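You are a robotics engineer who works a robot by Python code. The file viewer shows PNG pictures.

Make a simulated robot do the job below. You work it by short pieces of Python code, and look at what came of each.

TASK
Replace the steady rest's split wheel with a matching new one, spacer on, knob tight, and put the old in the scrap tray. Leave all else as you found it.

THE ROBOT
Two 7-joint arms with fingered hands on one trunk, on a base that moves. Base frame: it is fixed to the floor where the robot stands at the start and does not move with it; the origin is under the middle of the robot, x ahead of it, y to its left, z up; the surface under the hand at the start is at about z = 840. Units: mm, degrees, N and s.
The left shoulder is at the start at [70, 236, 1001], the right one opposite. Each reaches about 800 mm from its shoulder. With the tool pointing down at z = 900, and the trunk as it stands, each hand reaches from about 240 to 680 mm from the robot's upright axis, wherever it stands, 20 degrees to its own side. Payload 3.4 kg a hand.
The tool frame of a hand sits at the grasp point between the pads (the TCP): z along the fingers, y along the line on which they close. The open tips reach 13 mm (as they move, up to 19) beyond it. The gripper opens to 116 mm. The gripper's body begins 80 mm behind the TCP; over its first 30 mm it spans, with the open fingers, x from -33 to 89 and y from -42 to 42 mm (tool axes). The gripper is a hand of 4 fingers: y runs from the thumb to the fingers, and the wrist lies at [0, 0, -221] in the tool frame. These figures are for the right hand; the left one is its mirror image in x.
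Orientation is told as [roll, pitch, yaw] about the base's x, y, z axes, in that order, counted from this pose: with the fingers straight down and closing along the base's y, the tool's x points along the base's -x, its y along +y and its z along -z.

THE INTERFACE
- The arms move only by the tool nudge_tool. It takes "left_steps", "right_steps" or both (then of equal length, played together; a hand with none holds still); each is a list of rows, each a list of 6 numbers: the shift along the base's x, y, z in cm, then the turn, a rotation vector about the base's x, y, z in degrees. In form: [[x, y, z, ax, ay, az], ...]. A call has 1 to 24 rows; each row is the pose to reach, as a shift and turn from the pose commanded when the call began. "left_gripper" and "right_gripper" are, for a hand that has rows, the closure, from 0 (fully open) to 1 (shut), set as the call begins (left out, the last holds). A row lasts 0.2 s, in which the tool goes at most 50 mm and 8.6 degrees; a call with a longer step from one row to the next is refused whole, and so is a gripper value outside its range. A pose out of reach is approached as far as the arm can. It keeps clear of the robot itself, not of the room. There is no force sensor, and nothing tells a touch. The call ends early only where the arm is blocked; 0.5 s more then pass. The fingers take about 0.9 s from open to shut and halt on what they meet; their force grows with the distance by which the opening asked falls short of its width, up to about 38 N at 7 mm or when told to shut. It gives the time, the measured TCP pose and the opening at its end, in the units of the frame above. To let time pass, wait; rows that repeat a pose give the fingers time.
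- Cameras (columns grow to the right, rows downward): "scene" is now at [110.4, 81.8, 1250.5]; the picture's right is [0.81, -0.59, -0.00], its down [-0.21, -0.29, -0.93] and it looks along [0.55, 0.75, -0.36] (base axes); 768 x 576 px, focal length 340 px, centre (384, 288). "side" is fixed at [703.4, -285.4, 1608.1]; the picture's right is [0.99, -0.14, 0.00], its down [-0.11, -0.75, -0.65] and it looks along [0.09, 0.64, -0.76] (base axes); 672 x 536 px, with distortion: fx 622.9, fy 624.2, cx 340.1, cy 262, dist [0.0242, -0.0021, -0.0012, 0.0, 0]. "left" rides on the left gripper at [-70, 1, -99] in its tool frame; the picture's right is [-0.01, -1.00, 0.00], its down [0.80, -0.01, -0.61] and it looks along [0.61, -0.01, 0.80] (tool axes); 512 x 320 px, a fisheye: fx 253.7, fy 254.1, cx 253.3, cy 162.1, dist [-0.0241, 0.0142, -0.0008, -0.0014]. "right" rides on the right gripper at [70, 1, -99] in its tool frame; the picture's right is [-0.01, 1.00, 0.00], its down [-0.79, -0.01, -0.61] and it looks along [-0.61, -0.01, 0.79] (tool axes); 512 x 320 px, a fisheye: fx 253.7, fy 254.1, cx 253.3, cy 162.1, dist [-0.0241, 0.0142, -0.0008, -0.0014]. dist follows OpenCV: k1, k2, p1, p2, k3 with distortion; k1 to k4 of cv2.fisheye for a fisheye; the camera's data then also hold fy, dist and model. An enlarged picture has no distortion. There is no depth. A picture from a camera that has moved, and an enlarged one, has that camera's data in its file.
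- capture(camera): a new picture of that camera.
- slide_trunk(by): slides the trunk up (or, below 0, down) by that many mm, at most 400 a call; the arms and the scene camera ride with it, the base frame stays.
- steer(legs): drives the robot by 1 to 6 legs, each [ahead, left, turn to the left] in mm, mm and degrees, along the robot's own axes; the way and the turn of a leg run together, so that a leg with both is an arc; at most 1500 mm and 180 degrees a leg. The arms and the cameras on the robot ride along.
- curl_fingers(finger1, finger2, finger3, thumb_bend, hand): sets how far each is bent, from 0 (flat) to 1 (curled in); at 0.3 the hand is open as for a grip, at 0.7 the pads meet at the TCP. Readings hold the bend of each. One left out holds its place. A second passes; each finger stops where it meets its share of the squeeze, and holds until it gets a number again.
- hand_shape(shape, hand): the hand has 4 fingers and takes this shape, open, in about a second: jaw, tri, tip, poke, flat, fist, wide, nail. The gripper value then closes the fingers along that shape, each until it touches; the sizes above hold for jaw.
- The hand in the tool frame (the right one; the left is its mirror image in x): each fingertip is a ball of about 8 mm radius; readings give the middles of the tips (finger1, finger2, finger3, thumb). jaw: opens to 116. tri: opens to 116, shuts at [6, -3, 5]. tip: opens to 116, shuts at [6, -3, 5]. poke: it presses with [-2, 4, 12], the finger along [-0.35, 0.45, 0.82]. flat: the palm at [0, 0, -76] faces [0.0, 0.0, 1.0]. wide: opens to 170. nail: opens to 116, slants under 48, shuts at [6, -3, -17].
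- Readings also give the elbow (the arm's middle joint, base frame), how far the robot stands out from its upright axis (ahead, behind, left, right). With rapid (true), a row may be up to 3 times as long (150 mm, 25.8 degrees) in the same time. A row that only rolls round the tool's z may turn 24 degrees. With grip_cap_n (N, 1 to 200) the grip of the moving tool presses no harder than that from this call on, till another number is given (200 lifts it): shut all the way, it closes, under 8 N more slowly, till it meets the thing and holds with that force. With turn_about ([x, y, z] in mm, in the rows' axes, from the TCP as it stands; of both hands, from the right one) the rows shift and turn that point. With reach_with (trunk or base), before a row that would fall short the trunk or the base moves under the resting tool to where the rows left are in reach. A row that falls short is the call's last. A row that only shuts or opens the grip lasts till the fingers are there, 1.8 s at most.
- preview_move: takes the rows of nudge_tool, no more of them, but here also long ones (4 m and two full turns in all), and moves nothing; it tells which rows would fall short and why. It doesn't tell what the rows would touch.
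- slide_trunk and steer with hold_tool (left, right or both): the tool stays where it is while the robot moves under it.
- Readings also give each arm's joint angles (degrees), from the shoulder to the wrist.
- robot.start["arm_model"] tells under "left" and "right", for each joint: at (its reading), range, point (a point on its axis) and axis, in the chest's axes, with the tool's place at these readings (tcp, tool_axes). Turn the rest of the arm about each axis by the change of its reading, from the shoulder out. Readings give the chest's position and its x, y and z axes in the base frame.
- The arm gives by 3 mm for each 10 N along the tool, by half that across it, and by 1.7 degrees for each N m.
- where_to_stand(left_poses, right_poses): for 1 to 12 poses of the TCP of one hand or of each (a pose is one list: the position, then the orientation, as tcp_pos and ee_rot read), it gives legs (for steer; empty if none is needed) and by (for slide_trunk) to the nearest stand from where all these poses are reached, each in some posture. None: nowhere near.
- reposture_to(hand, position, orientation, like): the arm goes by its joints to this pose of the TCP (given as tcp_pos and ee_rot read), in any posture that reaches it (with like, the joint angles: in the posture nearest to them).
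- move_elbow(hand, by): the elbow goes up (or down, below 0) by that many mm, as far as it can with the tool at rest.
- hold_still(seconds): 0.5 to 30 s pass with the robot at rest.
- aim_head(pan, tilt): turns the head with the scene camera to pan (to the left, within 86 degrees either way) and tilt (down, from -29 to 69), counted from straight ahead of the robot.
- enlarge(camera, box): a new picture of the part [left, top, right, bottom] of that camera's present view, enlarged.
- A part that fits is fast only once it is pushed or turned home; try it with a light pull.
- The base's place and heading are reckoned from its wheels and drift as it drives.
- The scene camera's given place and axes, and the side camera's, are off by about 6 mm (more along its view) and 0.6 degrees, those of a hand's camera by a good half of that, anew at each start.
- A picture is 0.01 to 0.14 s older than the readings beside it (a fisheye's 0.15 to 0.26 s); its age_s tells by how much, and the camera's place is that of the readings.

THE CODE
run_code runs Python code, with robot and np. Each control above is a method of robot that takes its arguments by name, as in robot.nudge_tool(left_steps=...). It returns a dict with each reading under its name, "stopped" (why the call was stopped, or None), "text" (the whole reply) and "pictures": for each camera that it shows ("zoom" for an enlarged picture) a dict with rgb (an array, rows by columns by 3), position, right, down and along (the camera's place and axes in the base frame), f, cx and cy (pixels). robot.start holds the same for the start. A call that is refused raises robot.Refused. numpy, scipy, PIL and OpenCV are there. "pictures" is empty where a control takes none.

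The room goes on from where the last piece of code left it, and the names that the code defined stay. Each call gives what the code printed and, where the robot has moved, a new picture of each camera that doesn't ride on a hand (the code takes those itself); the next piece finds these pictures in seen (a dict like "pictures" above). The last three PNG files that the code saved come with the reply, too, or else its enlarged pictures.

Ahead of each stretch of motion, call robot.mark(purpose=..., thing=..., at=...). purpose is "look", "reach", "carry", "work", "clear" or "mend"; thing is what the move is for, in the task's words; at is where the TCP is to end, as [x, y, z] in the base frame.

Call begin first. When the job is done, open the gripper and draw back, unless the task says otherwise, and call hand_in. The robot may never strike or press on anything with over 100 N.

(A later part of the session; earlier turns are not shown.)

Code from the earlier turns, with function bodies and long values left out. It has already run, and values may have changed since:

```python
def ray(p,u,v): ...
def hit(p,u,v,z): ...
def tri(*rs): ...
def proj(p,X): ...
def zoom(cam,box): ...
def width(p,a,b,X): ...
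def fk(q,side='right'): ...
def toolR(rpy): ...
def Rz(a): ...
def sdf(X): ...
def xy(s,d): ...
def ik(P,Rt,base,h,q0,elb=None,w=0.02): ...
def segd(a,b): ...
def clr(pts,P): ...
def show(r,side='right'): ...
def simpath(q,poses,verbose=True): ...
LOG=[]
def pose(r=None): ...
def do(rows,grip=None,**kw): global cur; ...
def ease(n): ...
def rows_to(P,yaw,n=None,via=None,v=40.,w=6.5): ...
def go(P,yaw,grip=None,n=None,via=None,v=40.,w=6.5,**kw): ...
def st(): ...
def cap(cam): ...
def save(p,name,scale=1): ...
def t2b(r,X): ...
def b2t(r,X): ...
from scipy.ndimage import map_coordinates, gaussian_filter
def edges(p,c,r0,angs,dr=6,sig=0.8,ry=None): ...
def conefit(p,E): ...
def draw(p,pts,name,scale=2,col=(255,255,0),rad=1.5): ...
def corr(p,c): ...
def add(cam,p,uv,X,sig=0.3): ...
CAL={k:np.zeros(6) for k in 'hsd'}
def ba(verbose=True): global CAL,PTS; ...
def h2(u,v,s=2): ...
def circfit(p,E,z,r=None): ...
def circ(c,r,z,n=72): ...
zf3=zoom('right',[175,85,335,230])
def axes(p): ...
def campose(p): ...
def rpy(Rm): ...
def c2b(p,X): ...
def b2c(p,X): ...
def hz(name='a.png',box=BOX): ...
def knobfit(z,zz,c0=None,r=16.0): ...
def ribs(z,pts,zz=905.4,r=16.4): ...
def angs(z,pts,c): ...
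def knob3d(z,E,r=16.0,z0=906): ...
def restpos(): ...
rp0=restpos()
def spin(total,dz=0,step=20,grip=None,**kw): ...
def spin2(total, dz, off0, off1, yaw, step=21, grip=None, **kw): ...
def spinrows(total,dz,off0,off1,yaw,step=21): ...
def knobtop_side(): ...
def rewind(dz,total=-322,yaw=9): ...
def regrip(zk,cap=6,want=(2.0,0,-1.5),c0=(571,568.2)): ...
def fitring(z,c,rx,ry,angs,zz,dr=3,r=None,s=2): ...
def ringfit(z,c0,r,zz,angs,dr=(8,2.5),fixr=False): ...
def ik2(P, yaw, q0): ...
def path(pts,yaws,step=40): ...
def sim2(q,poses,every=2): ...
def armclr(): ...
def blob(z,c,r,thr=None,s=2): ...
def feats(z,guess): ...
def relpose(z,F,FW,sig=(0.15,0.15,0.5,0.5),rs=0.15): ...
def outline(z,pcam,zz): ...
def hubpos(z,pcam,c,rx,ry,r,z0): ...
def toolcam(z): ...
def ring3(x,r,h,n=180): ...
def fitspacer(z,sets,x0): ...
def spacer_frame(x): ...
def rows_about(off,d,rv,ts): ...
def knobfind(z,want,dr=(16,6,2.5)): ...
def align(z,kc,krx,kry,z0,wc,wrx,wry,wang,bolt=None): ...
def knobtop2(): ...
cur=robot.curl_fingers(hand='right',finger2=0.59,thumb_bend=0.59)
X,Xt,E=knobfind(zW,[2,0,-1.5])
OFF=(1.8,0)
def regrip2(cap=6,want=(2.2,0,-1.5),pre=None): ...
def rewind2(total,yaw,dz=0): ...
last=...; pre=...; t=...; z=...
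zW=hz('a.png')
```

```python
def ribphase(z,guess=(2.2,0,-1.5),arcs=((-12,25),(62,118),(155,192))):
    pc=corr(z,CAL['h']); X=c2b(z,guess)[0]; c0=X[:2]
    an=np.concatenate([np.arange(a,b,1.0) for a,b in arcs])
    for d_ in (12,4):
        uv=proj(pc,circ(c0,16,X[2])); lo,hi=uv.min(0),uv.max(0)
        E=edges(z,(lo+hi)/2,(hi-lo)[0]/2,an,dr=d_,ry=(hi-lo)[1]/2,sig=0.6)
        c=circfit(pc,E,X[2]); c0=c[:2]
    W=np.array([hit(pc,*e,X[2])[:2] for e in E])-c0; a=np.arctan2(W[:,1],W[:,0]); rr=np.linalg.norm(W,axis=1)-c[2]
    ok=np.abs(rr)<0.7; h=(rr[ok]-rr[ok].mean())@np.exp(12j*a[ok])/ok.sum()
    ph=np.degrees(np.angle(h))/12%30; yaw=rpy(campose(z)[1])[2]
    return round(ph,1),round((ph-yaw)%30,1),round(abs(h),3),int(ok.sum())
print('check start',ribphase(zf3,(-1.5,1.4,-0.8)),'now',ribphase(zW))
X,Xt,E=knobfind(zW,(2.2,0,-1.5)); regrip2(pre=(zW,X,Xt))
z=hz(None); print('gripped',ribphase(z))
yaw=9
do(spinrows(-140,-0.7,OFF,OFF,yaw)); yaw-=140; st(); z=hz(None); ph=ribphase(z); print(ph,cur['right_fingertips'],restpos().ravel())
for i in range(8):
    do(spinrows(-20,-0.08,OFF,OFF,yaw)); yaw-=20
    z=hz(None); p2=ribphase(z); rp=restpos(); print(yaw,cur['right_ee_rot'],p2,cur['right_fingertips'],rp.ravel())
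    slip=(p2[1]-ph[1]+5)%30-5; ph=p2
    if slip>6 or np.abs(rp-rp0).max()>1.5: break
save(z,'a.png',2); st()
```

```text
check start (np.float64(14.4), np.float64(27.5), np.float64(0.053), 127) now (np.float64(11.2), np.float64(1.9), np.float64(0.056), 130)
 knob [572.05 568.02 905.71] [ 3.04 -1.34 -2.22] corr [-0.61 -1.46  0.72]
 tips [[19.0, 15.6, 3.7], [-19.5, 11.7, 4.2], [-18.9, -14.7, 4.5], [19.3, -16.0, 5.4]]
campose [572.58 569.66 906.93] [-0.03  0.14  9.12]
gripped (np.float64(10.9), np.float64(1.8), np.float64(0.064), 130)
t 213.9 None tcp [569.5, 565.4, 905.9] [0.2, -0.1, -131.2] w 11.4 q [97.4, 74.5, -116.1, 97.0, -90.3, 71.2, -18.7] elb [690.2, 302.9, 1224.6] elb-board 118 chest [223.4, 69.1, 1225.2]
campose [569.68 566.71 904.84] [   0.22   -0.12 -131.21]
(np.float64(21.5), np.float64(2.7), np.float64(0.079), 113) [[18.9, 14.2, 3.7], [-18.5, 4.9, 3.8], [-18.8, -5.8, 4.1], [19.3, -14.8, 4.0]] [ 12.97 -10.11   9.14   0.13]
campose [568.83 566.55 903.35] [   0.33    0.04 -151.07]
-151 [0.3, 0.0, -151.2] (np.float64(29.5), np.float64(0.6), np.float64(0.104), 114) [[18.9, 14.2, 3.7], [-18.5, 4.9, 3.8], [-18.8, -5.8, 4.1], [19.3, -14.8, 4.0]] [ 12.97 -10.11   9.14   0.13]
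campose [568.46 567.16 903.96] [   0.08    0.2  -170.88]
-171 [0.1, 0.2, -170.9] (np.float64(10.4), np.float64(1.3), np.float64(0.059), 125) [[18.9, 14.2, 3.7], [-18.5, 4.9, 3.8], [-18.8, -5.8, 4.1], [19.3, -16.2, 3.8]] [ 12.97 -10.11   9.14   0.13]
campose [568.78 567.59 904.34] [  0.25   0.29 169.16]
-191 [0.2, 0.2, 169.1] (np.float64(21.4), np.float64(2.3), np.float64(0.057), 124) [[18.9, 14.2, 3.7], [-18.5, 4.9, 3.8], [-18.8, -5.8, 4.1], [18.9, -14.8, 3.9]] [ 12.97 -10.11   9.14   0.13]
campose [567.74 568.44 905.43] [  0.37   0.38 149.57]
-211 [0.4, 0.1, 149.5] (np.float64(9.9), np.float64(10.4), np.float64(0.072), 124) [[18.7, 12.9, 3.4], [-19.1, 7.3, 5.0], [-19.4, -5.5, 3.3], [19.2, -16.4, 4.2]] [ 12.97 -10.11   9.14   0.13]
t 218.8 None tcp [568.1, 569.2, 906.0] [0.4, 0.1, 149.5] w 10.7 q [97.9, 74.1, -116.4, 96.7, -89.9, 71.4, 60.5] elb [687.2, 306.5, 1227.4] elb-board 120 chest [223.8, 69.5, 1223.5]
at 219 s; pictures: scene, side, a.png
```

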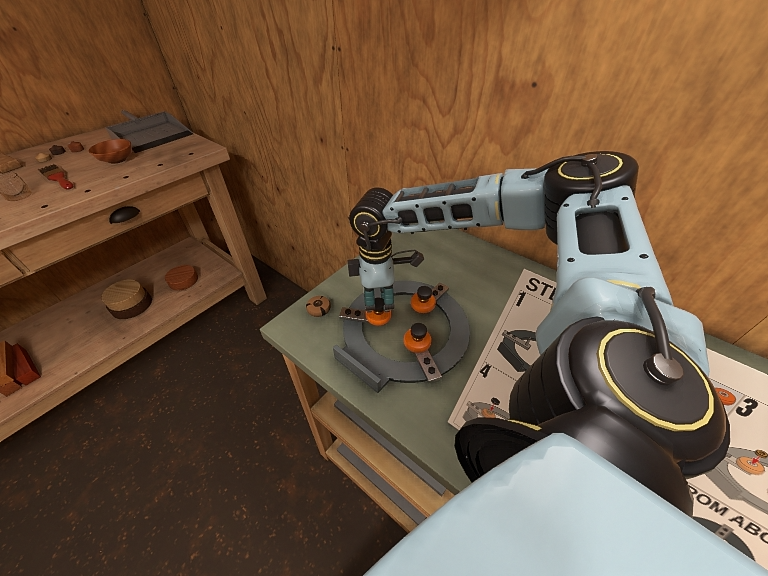

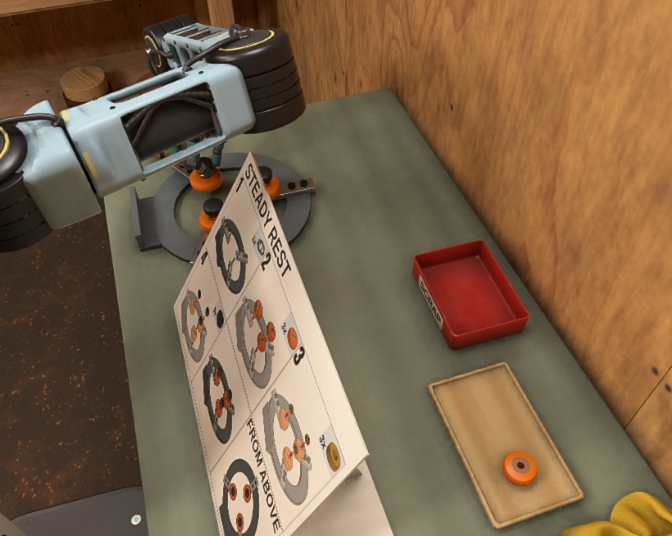

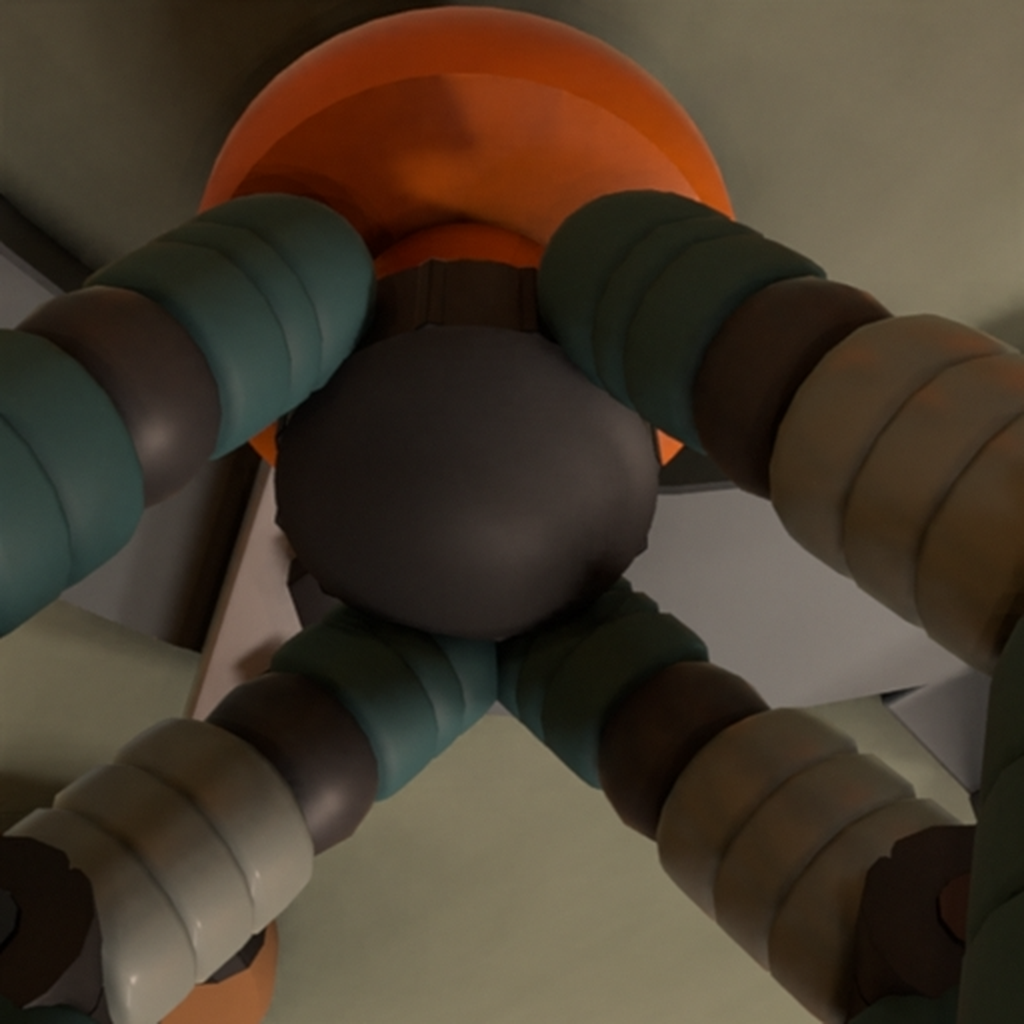

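```python
print(cur['text'])
z=hz('a.png')
print(ribphase(z)); print(restpos())
```

```text
clock: 218.8
left_tcp_pos: [-281.6, 309.2, 1248.3]
left_ee_rot: [-0.1, 0.1, 98.1]
left_grip_width: 116.0
left_shape: jaw
left_bend: [0.3, 0.3, 0.3, 0.3]
left_fingertips: [[-18.4, 66.2, 5.4], [18.6, 66.6, 4.7], [19.4, -66.2, 5.6], [-19.5, -65.6, 5.0]]
left_joint angles: [28.5, 129.1, -11.3, 101.0, -51.4, 102.9, -88.4]
left_elbow: [-228.6, 18.1, 1388.0]
right_tcp_pos: [568.1, 569.2, 906.0]
right_ee_rot: [0.4, 0.1, 149.5]
right_grip_width: 10.7
right_shape: jaw
right_bend: [0.67, 0.71, 0.72, 0.64]
right_fingertips: [[18.7, 12.9, 3.4], [-19.1, 7.3, 5.0], [-19.4, -5.5, 3.3], [19.2, -16.4, 4.2]]
right_joint angles: [97.9, 74.1, -116.4, 96.7, -89.9, 71.4, 60.5]
right_elbow: [687.2, 306.5, 1227.4]
right joints allow a turn about the tool's z of: [110.0, -230.0]
trunk travel left (down, up): [-732.0, 208.0]
robot x, y, heading: [224.3, 69.3, 98.0]
stands out: [503.0, 263.0, 542.0, 556.0]
chest position: [223.8, 69.5, 1223.5]
chest axes: [[-0.1398, 0.9902, -0.0017], [-0.9902, -0.1398, -0.0002], [-0.0005, 0.0017, 1.0]]
head pan, tilt: [-48.1, 45.0]
campose [567.74 568.44 905.43] [  0.37   0.38 149.57]
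(np.float64(8.9), np.float64(9.3), np.float64(0.061), 121)
[[ 12.97 -10.11]
 [  9.14   0.13]]
at 219 s; pictures: a.png
```

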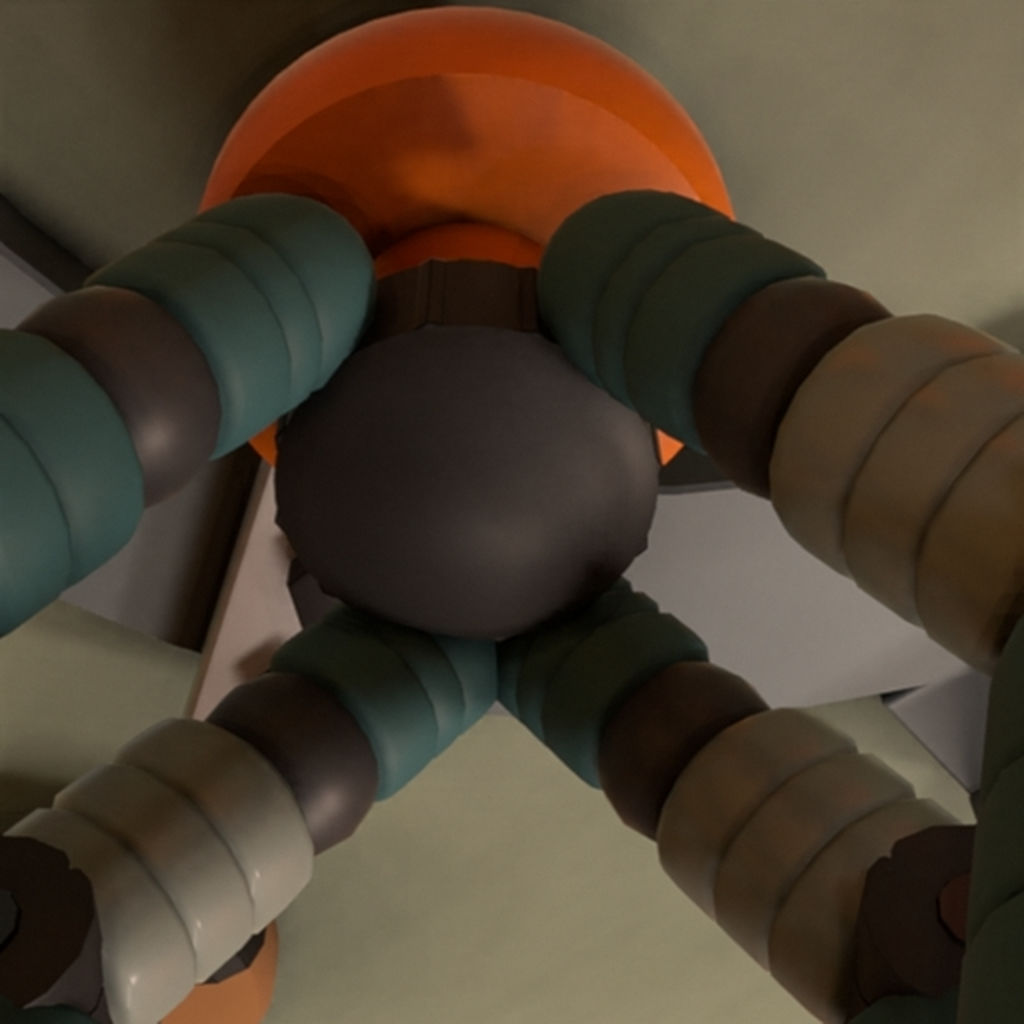

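```python
robot.mark(purpose='work',thing='knob',at=[568,569,906])
print(OFF,yaw)
rows=[[0]*6]+spinrows(-20,0,OFF,OFF,yaw,step=8)
do(rows,1.0,grip_cap_n=14); yaw-=20; st(); print(cur['right_fingertips'])
z=hz('a.png'); print(ribphase(z)); print(restpos())
```

```text
(1.8, 0) -211
t 220.4 None tcp [567.6, 568.8, 904.9] [0.2, 0.1, 129.6] w 9.4 q [96.9, 74.3, -115.3, 96.6, -90.2, 71.4, 80.4] elb [686.6, 306.6, 1224.6] elb-board 118 chest [223.8, 69.2, 1223.5]
[[18.8, 12.0, 2.5], [-18.7, 5.9, 5.3], [-19.0, -3.9, 3.0], [19.5, -13.3, 3.8]]
campose [568.25 569.61 906.02] [  0.12   0.31 129.59]
(np.float64(20.3), np.float64(10.7), np.float64(0.036), 124)
[[ 12.97 -10.11]
 [  9.14   0.13]]
at 220 s; pictures: scene, side, a.png
```

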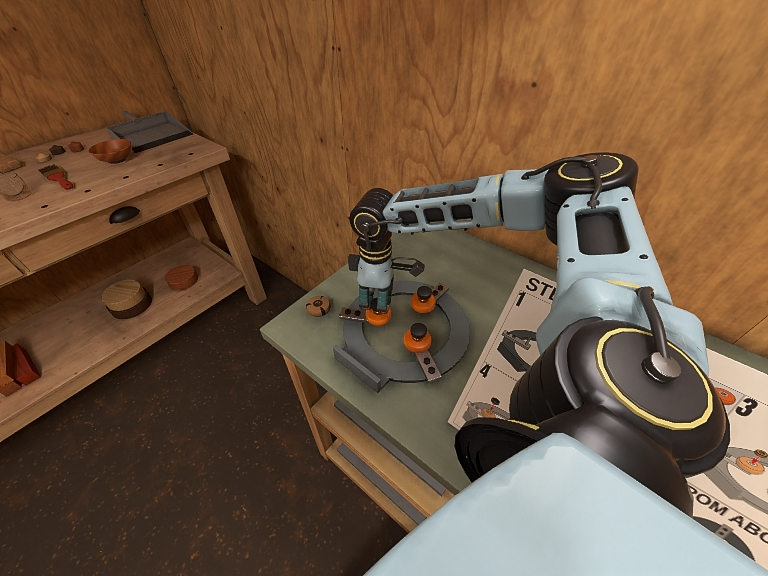

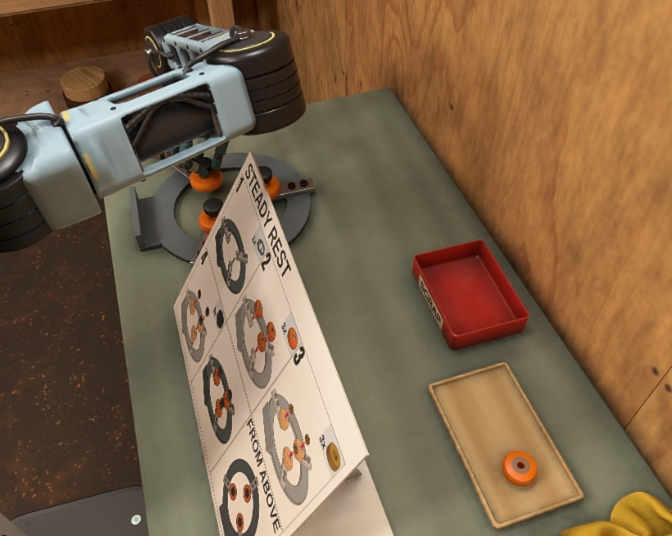

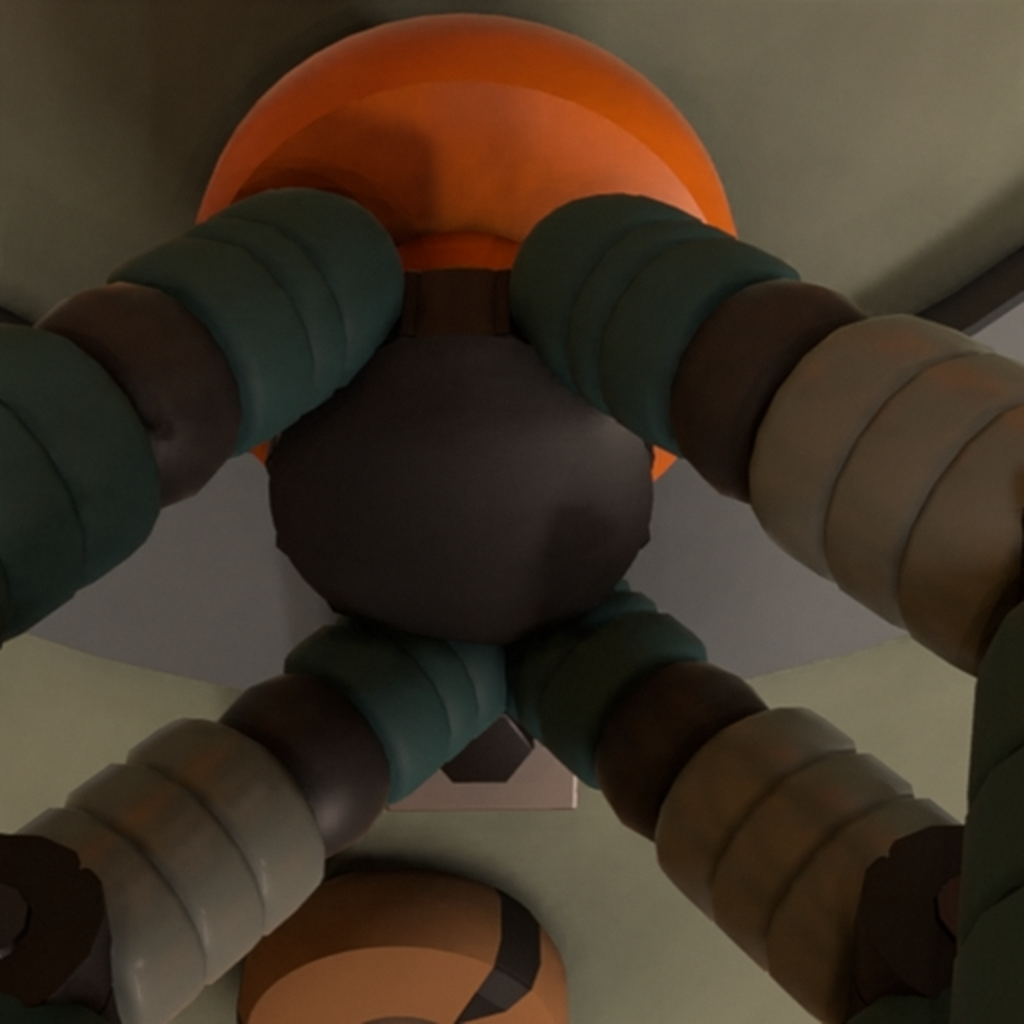

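```python
rows=spinrows(-25,0,OFF,OFF,yaw,step=10)
do(rows); yaw-=25; st(); print(cur['right_fingertips'])
z=hz('a.png'); print(ribphase(z)); print(restpos())
```

```text
t 221.8 None tcp [567.4, 570.6, 905.4] [0.2, 0.4, 104.8] w 8.4 q [95.9, 74.0, -114.7, 96.1, -90.1, 71.1, 104.8] elb [685.7, 305.3, 1225.8] elb-board 119 chest [224.8, 70.0, 1227.2]
[[19.6, 8.8, 3.2], [-18.8, 8.6, 5.7], [-18.6, -0.5, 0.6], [19.5, -13.4, 4.1]]
campose [568.39 569.7  904.24] [  0.26   0.3  104.83]
(np.float64(3.5), np.float64(18.7), np.float64(0.046), 116)
[[ 12.97 -10.11]
 [  9.14   0.13]]
at 222 s; pictures: scene, side, a.png
```

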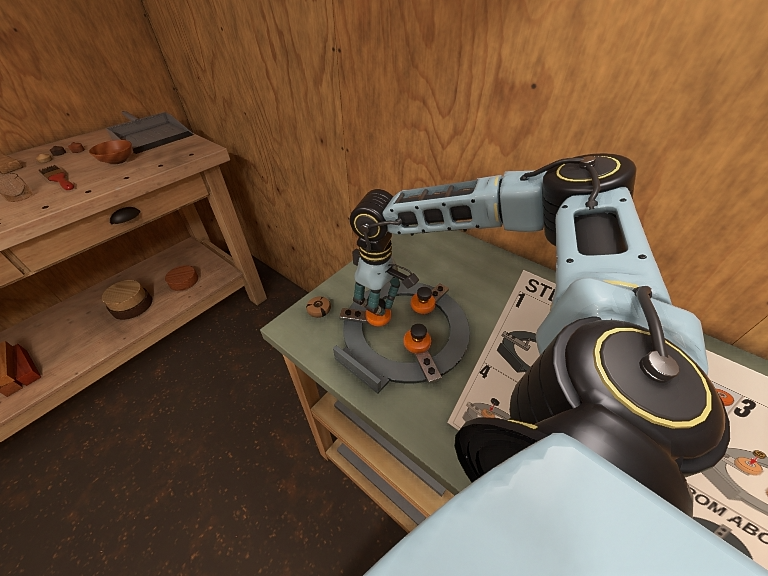

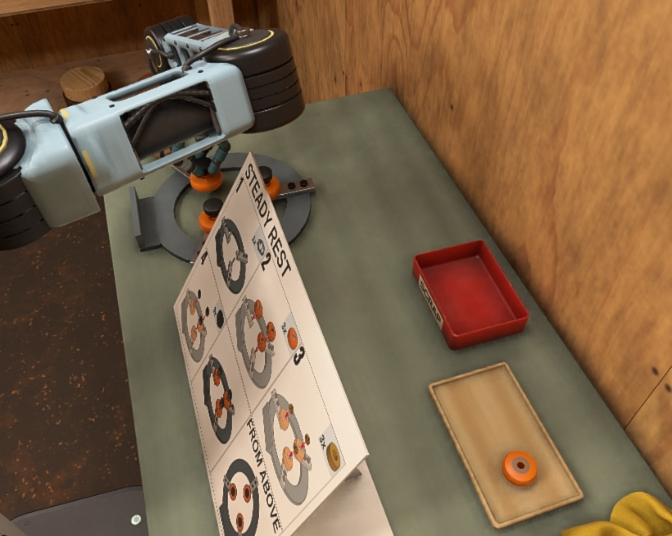

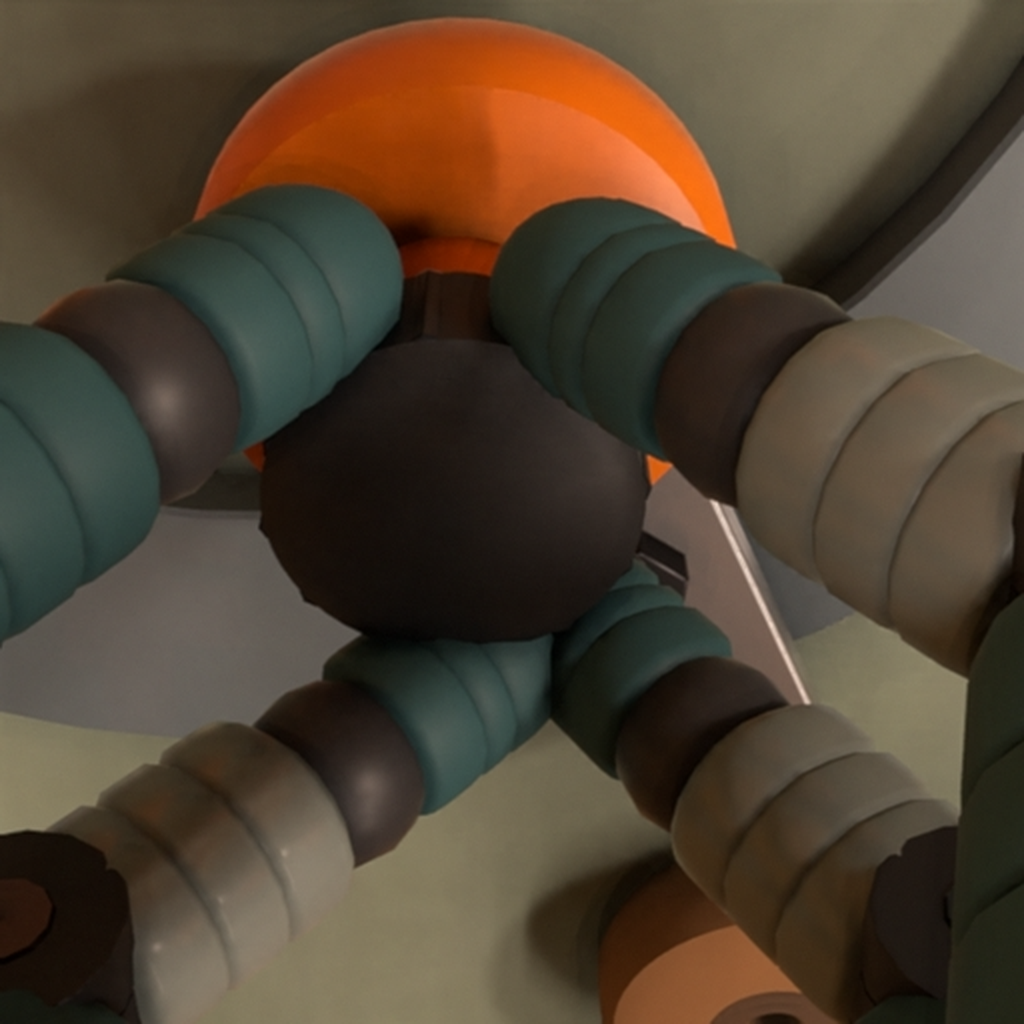

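```python
rows=spinrows(-25,0,OFF,OFF,yaw,step=10)
do(rows,1.0,grip_cap_n=20); yaw-=25; st(); print(cur['right_fingertips'])
z=hz('a.png'); print(ribphase(z)); print(restpos())
```

```text
t 223.0 None tcp [568.7, 571.1, 903.1] [-0.2, -0.1, 80.0] w 8.0 q [94.8, 74.4, -113.4, 96.5, -91.2, 71.1, 130.2] elb [686.0, 305.3, 1222.1] elb-board 115 chest [223.3, 71.3, 1227.1]
[[19.3, 4.6, 0.5], [-19.6, 10.5, 5.5], [-19.1, 4.3, -0.4], [21.0, -10.9, 3.1]]
campose [569.5  571.52 903.68] [-0.23  0.02 79.99]
(np.float64(24.0), np.float64(4.0), np.float64(0.002), 120)
[[ 15.63 -11.3 ]
 [  9.53   2.21]]
at 223 s; pictures: scene, side, a.png
```

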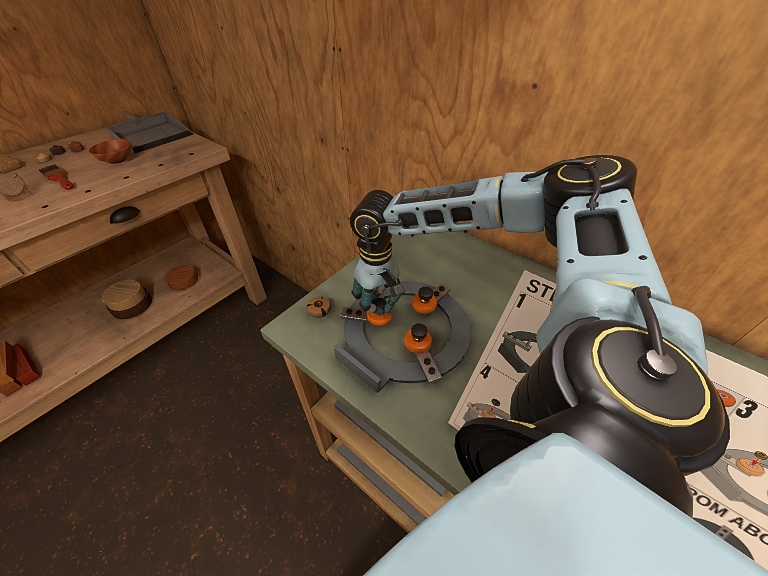

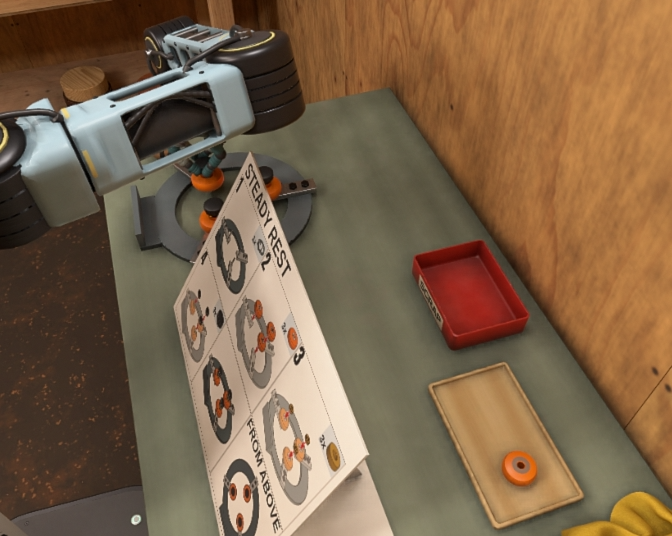

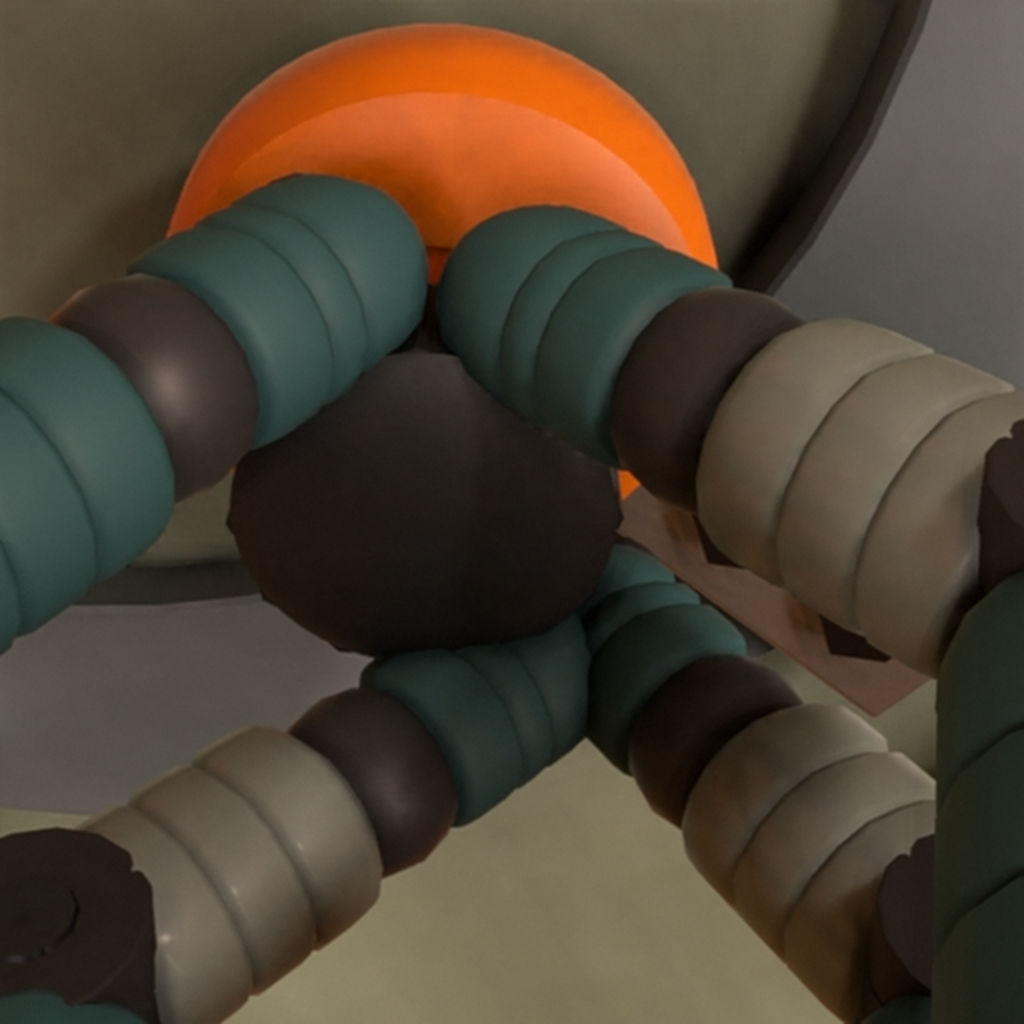

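```python
for g in ((1,-3,-1.5),(1.5,-3.5,-1),(0.5,-3,-1.5)):
    for arcs in (((-10,22),(85,195)),((-10,25),(80,130),(140,195))):
        print(g,arcs,ribphase(z,g,arcs))
for i,l in enumerate(LOG[:40]):
    print(i,l['clock'],l['right_tcp_pos'],l['right_ee_rot'],l['right_grip_width'],[t[1] for t in l['right_fingertips']])
```

```text
(1, -3, -1.5) ((-10, 22), (85, 195)) (np.float64(21.0), np.float64(1.0), np.float64(0.065), 129)
(1, -3, -1.5) ((-10, 25), (80, 130), (140, 195)) (np.float64(21.2), np.float64(1.2), np.float64(0.077), 118)
(1.5, -3.5, -1) ((-10, 22), (85, 195)) (np.float64(21.1), np.float64(1.1), np.float64(0.061), 127)
(1.5, -3.5, -1) ((-10, 25), (80, 130), (140, 195)) (np.float64(21.2), np.float64(1.2), np.float64(0.066), 118)
(0.5, -3, -1.5) ((-10, 22), (85, 195)) (np.float64(20.9), np.float64(1.0), np.float64(0.067), 129)
(0.5, -3, -1.5) ((-10, 25), (80, 130), (140, 195)) (np.float64(21.0), np.float64(1.0), np.float64(0.077), 118)
0 14.0 [536.9, 574.3, 1021.8] [0.2, 0.1, 64.1] 43.9 [29.2, 29.6, -29.5, -30.4]
1 15.3 [553.6, 570.7, 936.3] [-0.3, 0.2, 48.2] 43.7 [29.2, 29.6, -29.5, -30.4]
2 16.4 [555.2, 572.2, 904.3] [0.3, -0.4, 46.9] 43.7 [29.2, 29.6, -29.5, -30.4]
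3 17.8 [556.5, 573.4, 904.0] [0.1, -0.5, 47.0] 9.0 [13.8, 13.4, -12.6, -13.6]
4 19.2 [553.0, 574.2, 903.9] [0.5, -0.2, 76.0] 2.5 [8.0, 2.4, -3.8, 3.9]
5 20.8 [561.6, 572.2, 903.0] [0.1, 0.0, 76.6] 21.0 [3.9, 0.9, -11.9, -11.2]
6 23.7 [560.8, 573.5, 917.9] [0.2, -0.4, 76.6] 44.5 [29.5, 29.6, 5.1, -30.7]
7 24.9 [571.2, 570.4, 916.6] [0.0, -0.3, 46.6] 36.4 [25.6, 25.7, -25.9, -26.2]
8 25.8 [571.8, 569.4, 905.3] [0.0, -0.2, 46.7] 36.4 [25.6, 25.7, -25.9, -26.2]
9 27.2 [570.5, 568.5, 905.1] [0.3, -0.4, 46.7] 9.1 [10.9, 6.4, -7.3, -3.9]
10 29.2 [569.5, 567.5, 907.4] [0.2, -0.5, 136.5] 5.0 [12.3, 10.1, -9.7, -7.0]
11 32.8 [570.5, 569.4, 908.6] [0.3, -0.6, 9.0] 4.9 [12.3, 10.8, -10.4, -7.0]
12 33.3 [570.6, 569.1, 908.9] [0.2, -0.6, 9.1] 4.8 [12.3, 10.8, -10.4, -7.0]
13 33.9 [570.6, 569.0, 908.8] [0.3, -0.6, 9.1] 4.7 [12.3, 10.9, -10.4, -7.0]
14 40.0 [570.5, 569.1, 907.5] [0.0, -0.5, 46.8] 32.6 [24.9, 23.7, -24.4, -24.4]
15 42.2 [572.2, 569.3, 908.9] [0.0, -0.4, 47.1] 9.4 [13.8, 7.0, -7.3, -14.1]
16 46.7 [572.0, 568.7, 909.5] [0.0, -0.5, 9.1] 9.3 [13.8, 7.0, -7.2, -14.1]
17 51.2 [573.2, 569.7, 910.9] [-0.1, -0.3, 46.6] 33.0 [25.0, 23.9, -25.2, -23.3]
18 52.6 [573.4, 570.1, 910.7] [-0.1, -0.3, 46.7] 8.8 [17.3, 8.4, -6.9, -16.3]
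19 57.0 [573.4, 568.6, 910.6] [-0.2, -0.3, 8.9] 8.7 [14.9, 5.3, -6.5, -13.9]
20 57.6 [573.5, 568.6, 910.7] [-0.3, -0.3, 8.9] 8.8 [14.5, 6.8, -6.5, -13.9]
21 62.1 [571.1, 571.7, 910.8] [-0.1, -0.4, 46.8] 33.4 [24.3, 24.4, -24.8, -25.0]
22 63.0 [572.5, 569.1, 908.4] [-0.1, -0.4, 47.0] 13.1 [17.9, 15.4, -14.6, -15.2]
23 67.4 [573.0, 567.7, 909.9] [-0.2, -0.2, 8.8] 8.2 [15.5, 6.5, -7.9, -12.8]
24 72.0 [573.6, 570.1, 911.8] [-0.1, -0.3, 46.9] 33.9 [24.5, 25.2, -24.6, -25.6]
25 73.6 [573.7, 570.2, 911.9] [0.0, -0.3, 46.9] 9.4 [16.7, 9.6, -9.2, -16.1]
26 78.1 [573.3, 569.2, 914.9] [0.2, -0.4, 8.7] 8.4 [13.8, 8.0, -5.8, -13.1]
27 80.7 [428.3, 608.8, 866.8] [0.0, -0.3, -39.9] 8.8 [16.0, 8.0, -6.3, -12.7]
28 82.4 [428.9, 613.1, 856.4] [0.0, 0.2, -39.9] 8.9 [13.5, 8.0, -5.8, -13.3]
29 83.6 [427.6, 613.8, 853.2] [-0.1, 0.1, -39.9] 65.3 [39.8, 43.9, -47.1, -39.8]
30 86.0 [571.6, 567.3, 917.5] [-0.2, 0.1, -46.1] 62.4 [39.2, 39.0, -39.7, -40.2]
31 88.4 [571.1, 571.4, 873.7] [-0.1, 0.1, -46.1] 62.4 [39.2, 39.0, -39.7, -40.2]
32 89.8 [569.3, 569.2, 874.3] [-0.1, 0.1, -46.1] 40.6 [27.1, 27.3, -27.5, -27.2]
33 91.0 [570.8, 568.2, 887.7] [-0.1, 0.2, -46.1] 39.9 [27.1, 27.3, -27.5, -27.2]
34 92.3 [570.5, 569.9, 909.9] [-0.1, 0.2, -46.1] 39.9 [27.1, 27.3, -27.5, -27.2]
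35 95.8 [465.6, 686.9, 865.0] [0.4, -0.3, -79.7] 39.9 [27.1, 27.3, -27.5, -25.8]
36 97.3 [464.2, 687.5, 853.5] [0.2, -0.5, -80.1] 40.0 [27.1, 27.3, -27.5, -25.8]
37 98.5 [465.2, 688.1, 852.6] [0.0, -0.6, -80.2] 67.5 [44.6, 39.9, -40.6, -43.6]
38 101.6 [736.0, 519.3, 1104.6] [0.0, 0.0, -115.0] 56.9 [35.8, 36.0, -35.7, -37.8]
39 103.2 [835.3, 416.6, 1132.4] [-0.1, 0.1, -132.6] 56.9 [35.8, 36.0, -35.7, -37.8]
at 223 s; pictures: none, as the robot has not moved
```

```python
robot.mark(purpose='work',thing='knob',at=[568,570,905])
cur=robot.curl_fingers(hand='right',finger2=0.55,thumb_bend=0.55); print(cur['right_fingertips'],cur['right_tcp_pos'])
cur=robot.curl_fingers(hand='right',finger1=0.55,finger3=0.55); print(cur['right_fingertips']); st()
z=hz('a.png'); X,Xt,E=knobfind(z,(1,-2,-1.5)); print(X,Xt)
print(ribphase(z,Xt,((-20,200),))); print(restpos())
```

```text
[[19.1, 5.8, 1.4], [-19.6, 21.4, 5.4], [-19.1, 4.3, -0.4], [20.0, -27.0, 2.8]] [569.0, 571.1, 903.5]
[[19.1, 27.8, 2.8], [-18.7, 28.3, 5.3], [-18.7, -2.5, 3.3], [20.6, -26.0, 3.5]]
t 225.3 None tcp [568.2, 572.2, 908.6] [0.0, -0.1, 79.2] w 39.4 q [95.1, 74.5, -113.0, 96.2, -90.6, 71.5, 130.4] elb [687.9, 303.3, 1222.7] elb-board 116 chest [222.9, 69.9, 1227.5]
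campose [569.22 571.44 907.32] [ 0.14 -0.02 79.29]
[573.3  567.82 907.04] [ 2.8  -4.68  0.27]
(np.float64(19.6), np.float64(0.3), np.float64(0.099), 198)
[[ 15.63 -11.3 ]
 [  9.53   2.21]]
at 225 s; pictures: scene, side, a.png
```

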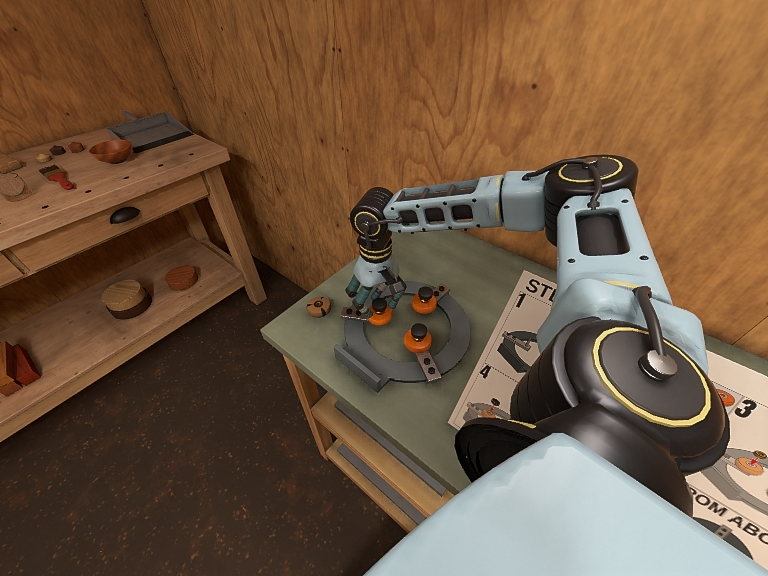

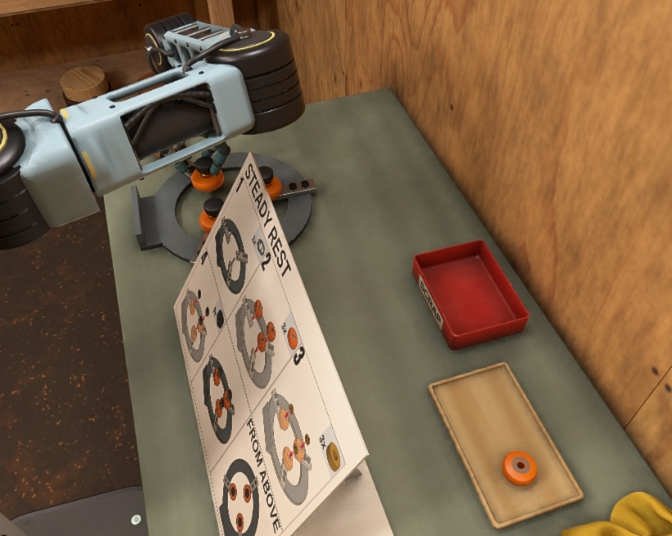

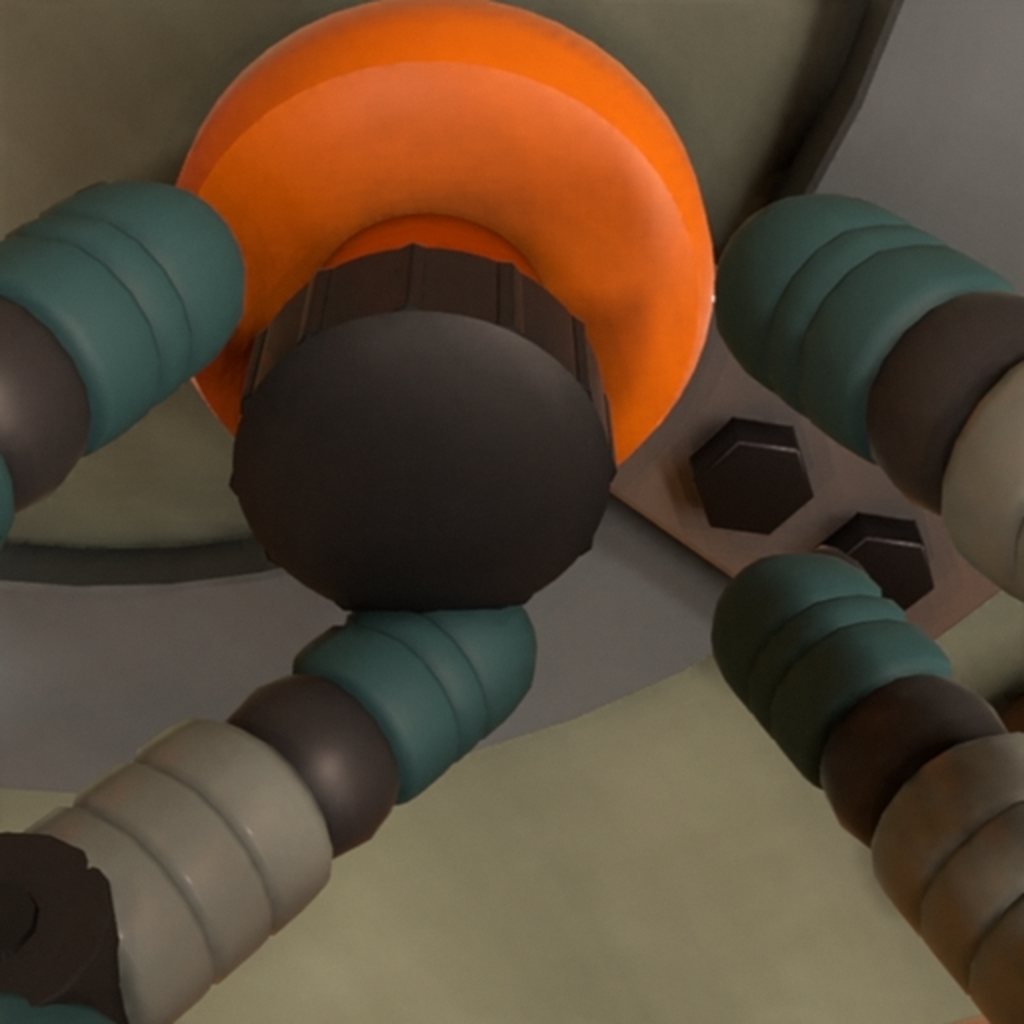

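```python
print(yaw)
def offrows(yaw,angs,offs,dzs,off0):
    K=toolR([0,0,yaw])@np.r_[off0,0]
    return [list((K-toolR([0,0,yaw+a])@np.r_[o,0])[:2]/10)+[dz/10,0,0,a] for a,o,dz in zip(angs,offs,dzs)]
off0=(2.8,-4.7)
angs=[0,3,15,33,52,66,70]
offs=[(6,-3),(9,-1),(12,0),(15,0),(17.5,0),(19,0),(19,0)]
dzs=[0,0,-0.5,-1,-1.5,-2,-2]
rows=offrows(yaw,angs,offs,dzs,off0); print(np.round(rows,2))
print(robot.preview_move(right_steps=[[float(v) for v in r] for r in rows])['text'][:400])
robot.mark(purpose='reach',thing='knob',at=[557,577,905])
do(rows,1-48/116,grip_cap_n=20); yaw+=70; st(); print(cur['right_fingertips'])
z=hz('a.png'); print(restpos())
```

```text
-281
[[ 0.23  0.28  0.    0.    0.    0.  ]
 [ 0.43  0.54  0.    0.    0.    3.  ]
 [ 0.32  0.83 -0.05  0.    0.   15.  ]
 [-0.15  1.03 -0.1   0.    0.   33.  ]
 [-0.74  0.96 -0.15  0.    0.   52.  ]
 [-1.15  0.73 -0.2   0.    0.   66.  ]
 [-1.22  0.61 -0.2   0.    0.   70.  ]]
every row is in reach
right fingertips at the last pose, as now bent (base frame): [[561.0, 543.0, 901.0], [528.0, 561.0, 898.0], [544.0, 589.0, 900.0], [589.0, 588.0, 901.0]]
Traceback (most recent call last):
  File "code103", line 12, in <module>
    do(rows,1-48/116,grip_cap_n=20); yaw+=70; st(); print(cur['right_fingertips'])
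    ~~^^^^^^^^^^^^^^^^^^^^^^^^^^^^^
  File "code13", line 10, in do
    cur=robot.nudge_tool(**a); LOG.append({k:v for k,v in cur.items() if k!='pictures'})
Refused: row 3 steps farther than a row can; nothing moved
at 225 s; pictures: scene, side
```

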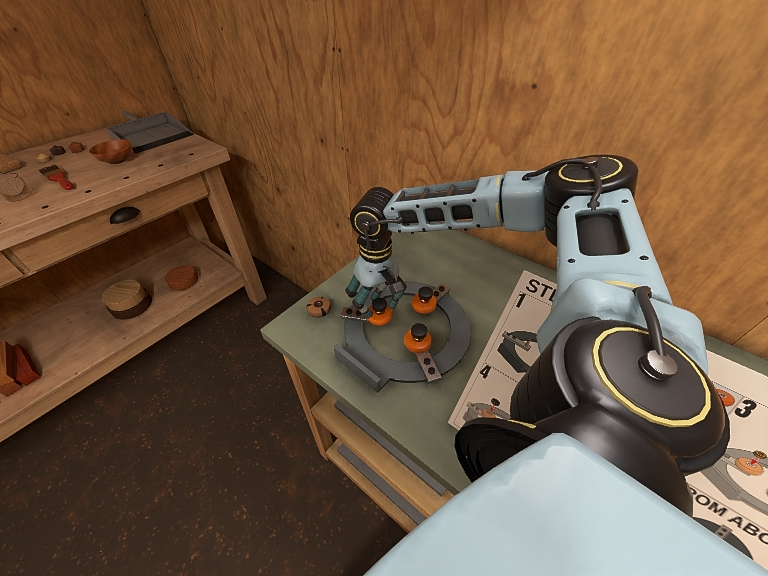

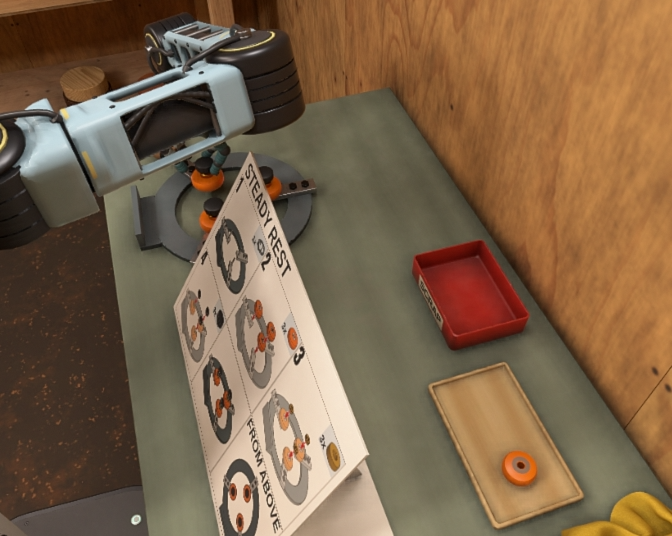

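```python
angs=[0,3]+list(np.linspace(3,67,9)[1:])+[70]
offs=[(6,-3),(9,-1)]+[(x,0) for x in np.linspace(11,19,8)]+[(19,0)]
dzs=[0,0]+list(np.linspace(-0.3,-2,8))+[-2]
rows=offrows(yaw,angs,offs,dzs,off0)
do(rows,1-48/116,grip_cap_n=20); yaw+=70; st(); print(cur['right_fingertips'])
PBOX=[170,40,340,210]
z=hz('a.png',PBOX); X,Xt,E=knobfind(z,(19,0,-1.5)); print(X,Xt)
print(ribphase(z,Xt,((-20,200),))); print(restpos())
```

```text
t 228.0 None tcp [558.9, 577.4, 903.6] [0.0, 0.2, 149.2] w 47.9 q [95.7, 71.7, -114.4, 95.1, -90.0, 71.0, 61.8] elb [681.9, 317.5, 1223.2] elb-board 116 chest [224.8, 70.7, 1225.5]
[[18.6, 32.3, 4.8], [-19.2, 31.7, 4.6], [-18.7, -32.4, 4.9], [18.7, -32.1, 5.4]]
campose [559.69 576.56 902.79] [  0.02   0.26 149.2 ]
[574.16 568.32 906.34] [16.66 -0.33 -3.48]
(np.float64(23.3), np.float64(24.1), np.float64(0.076), 219)
[[ 15.63 -11.3 ]
 [  9.53   2.21]]
at 228 s; pictures: scene, side, a.png
```

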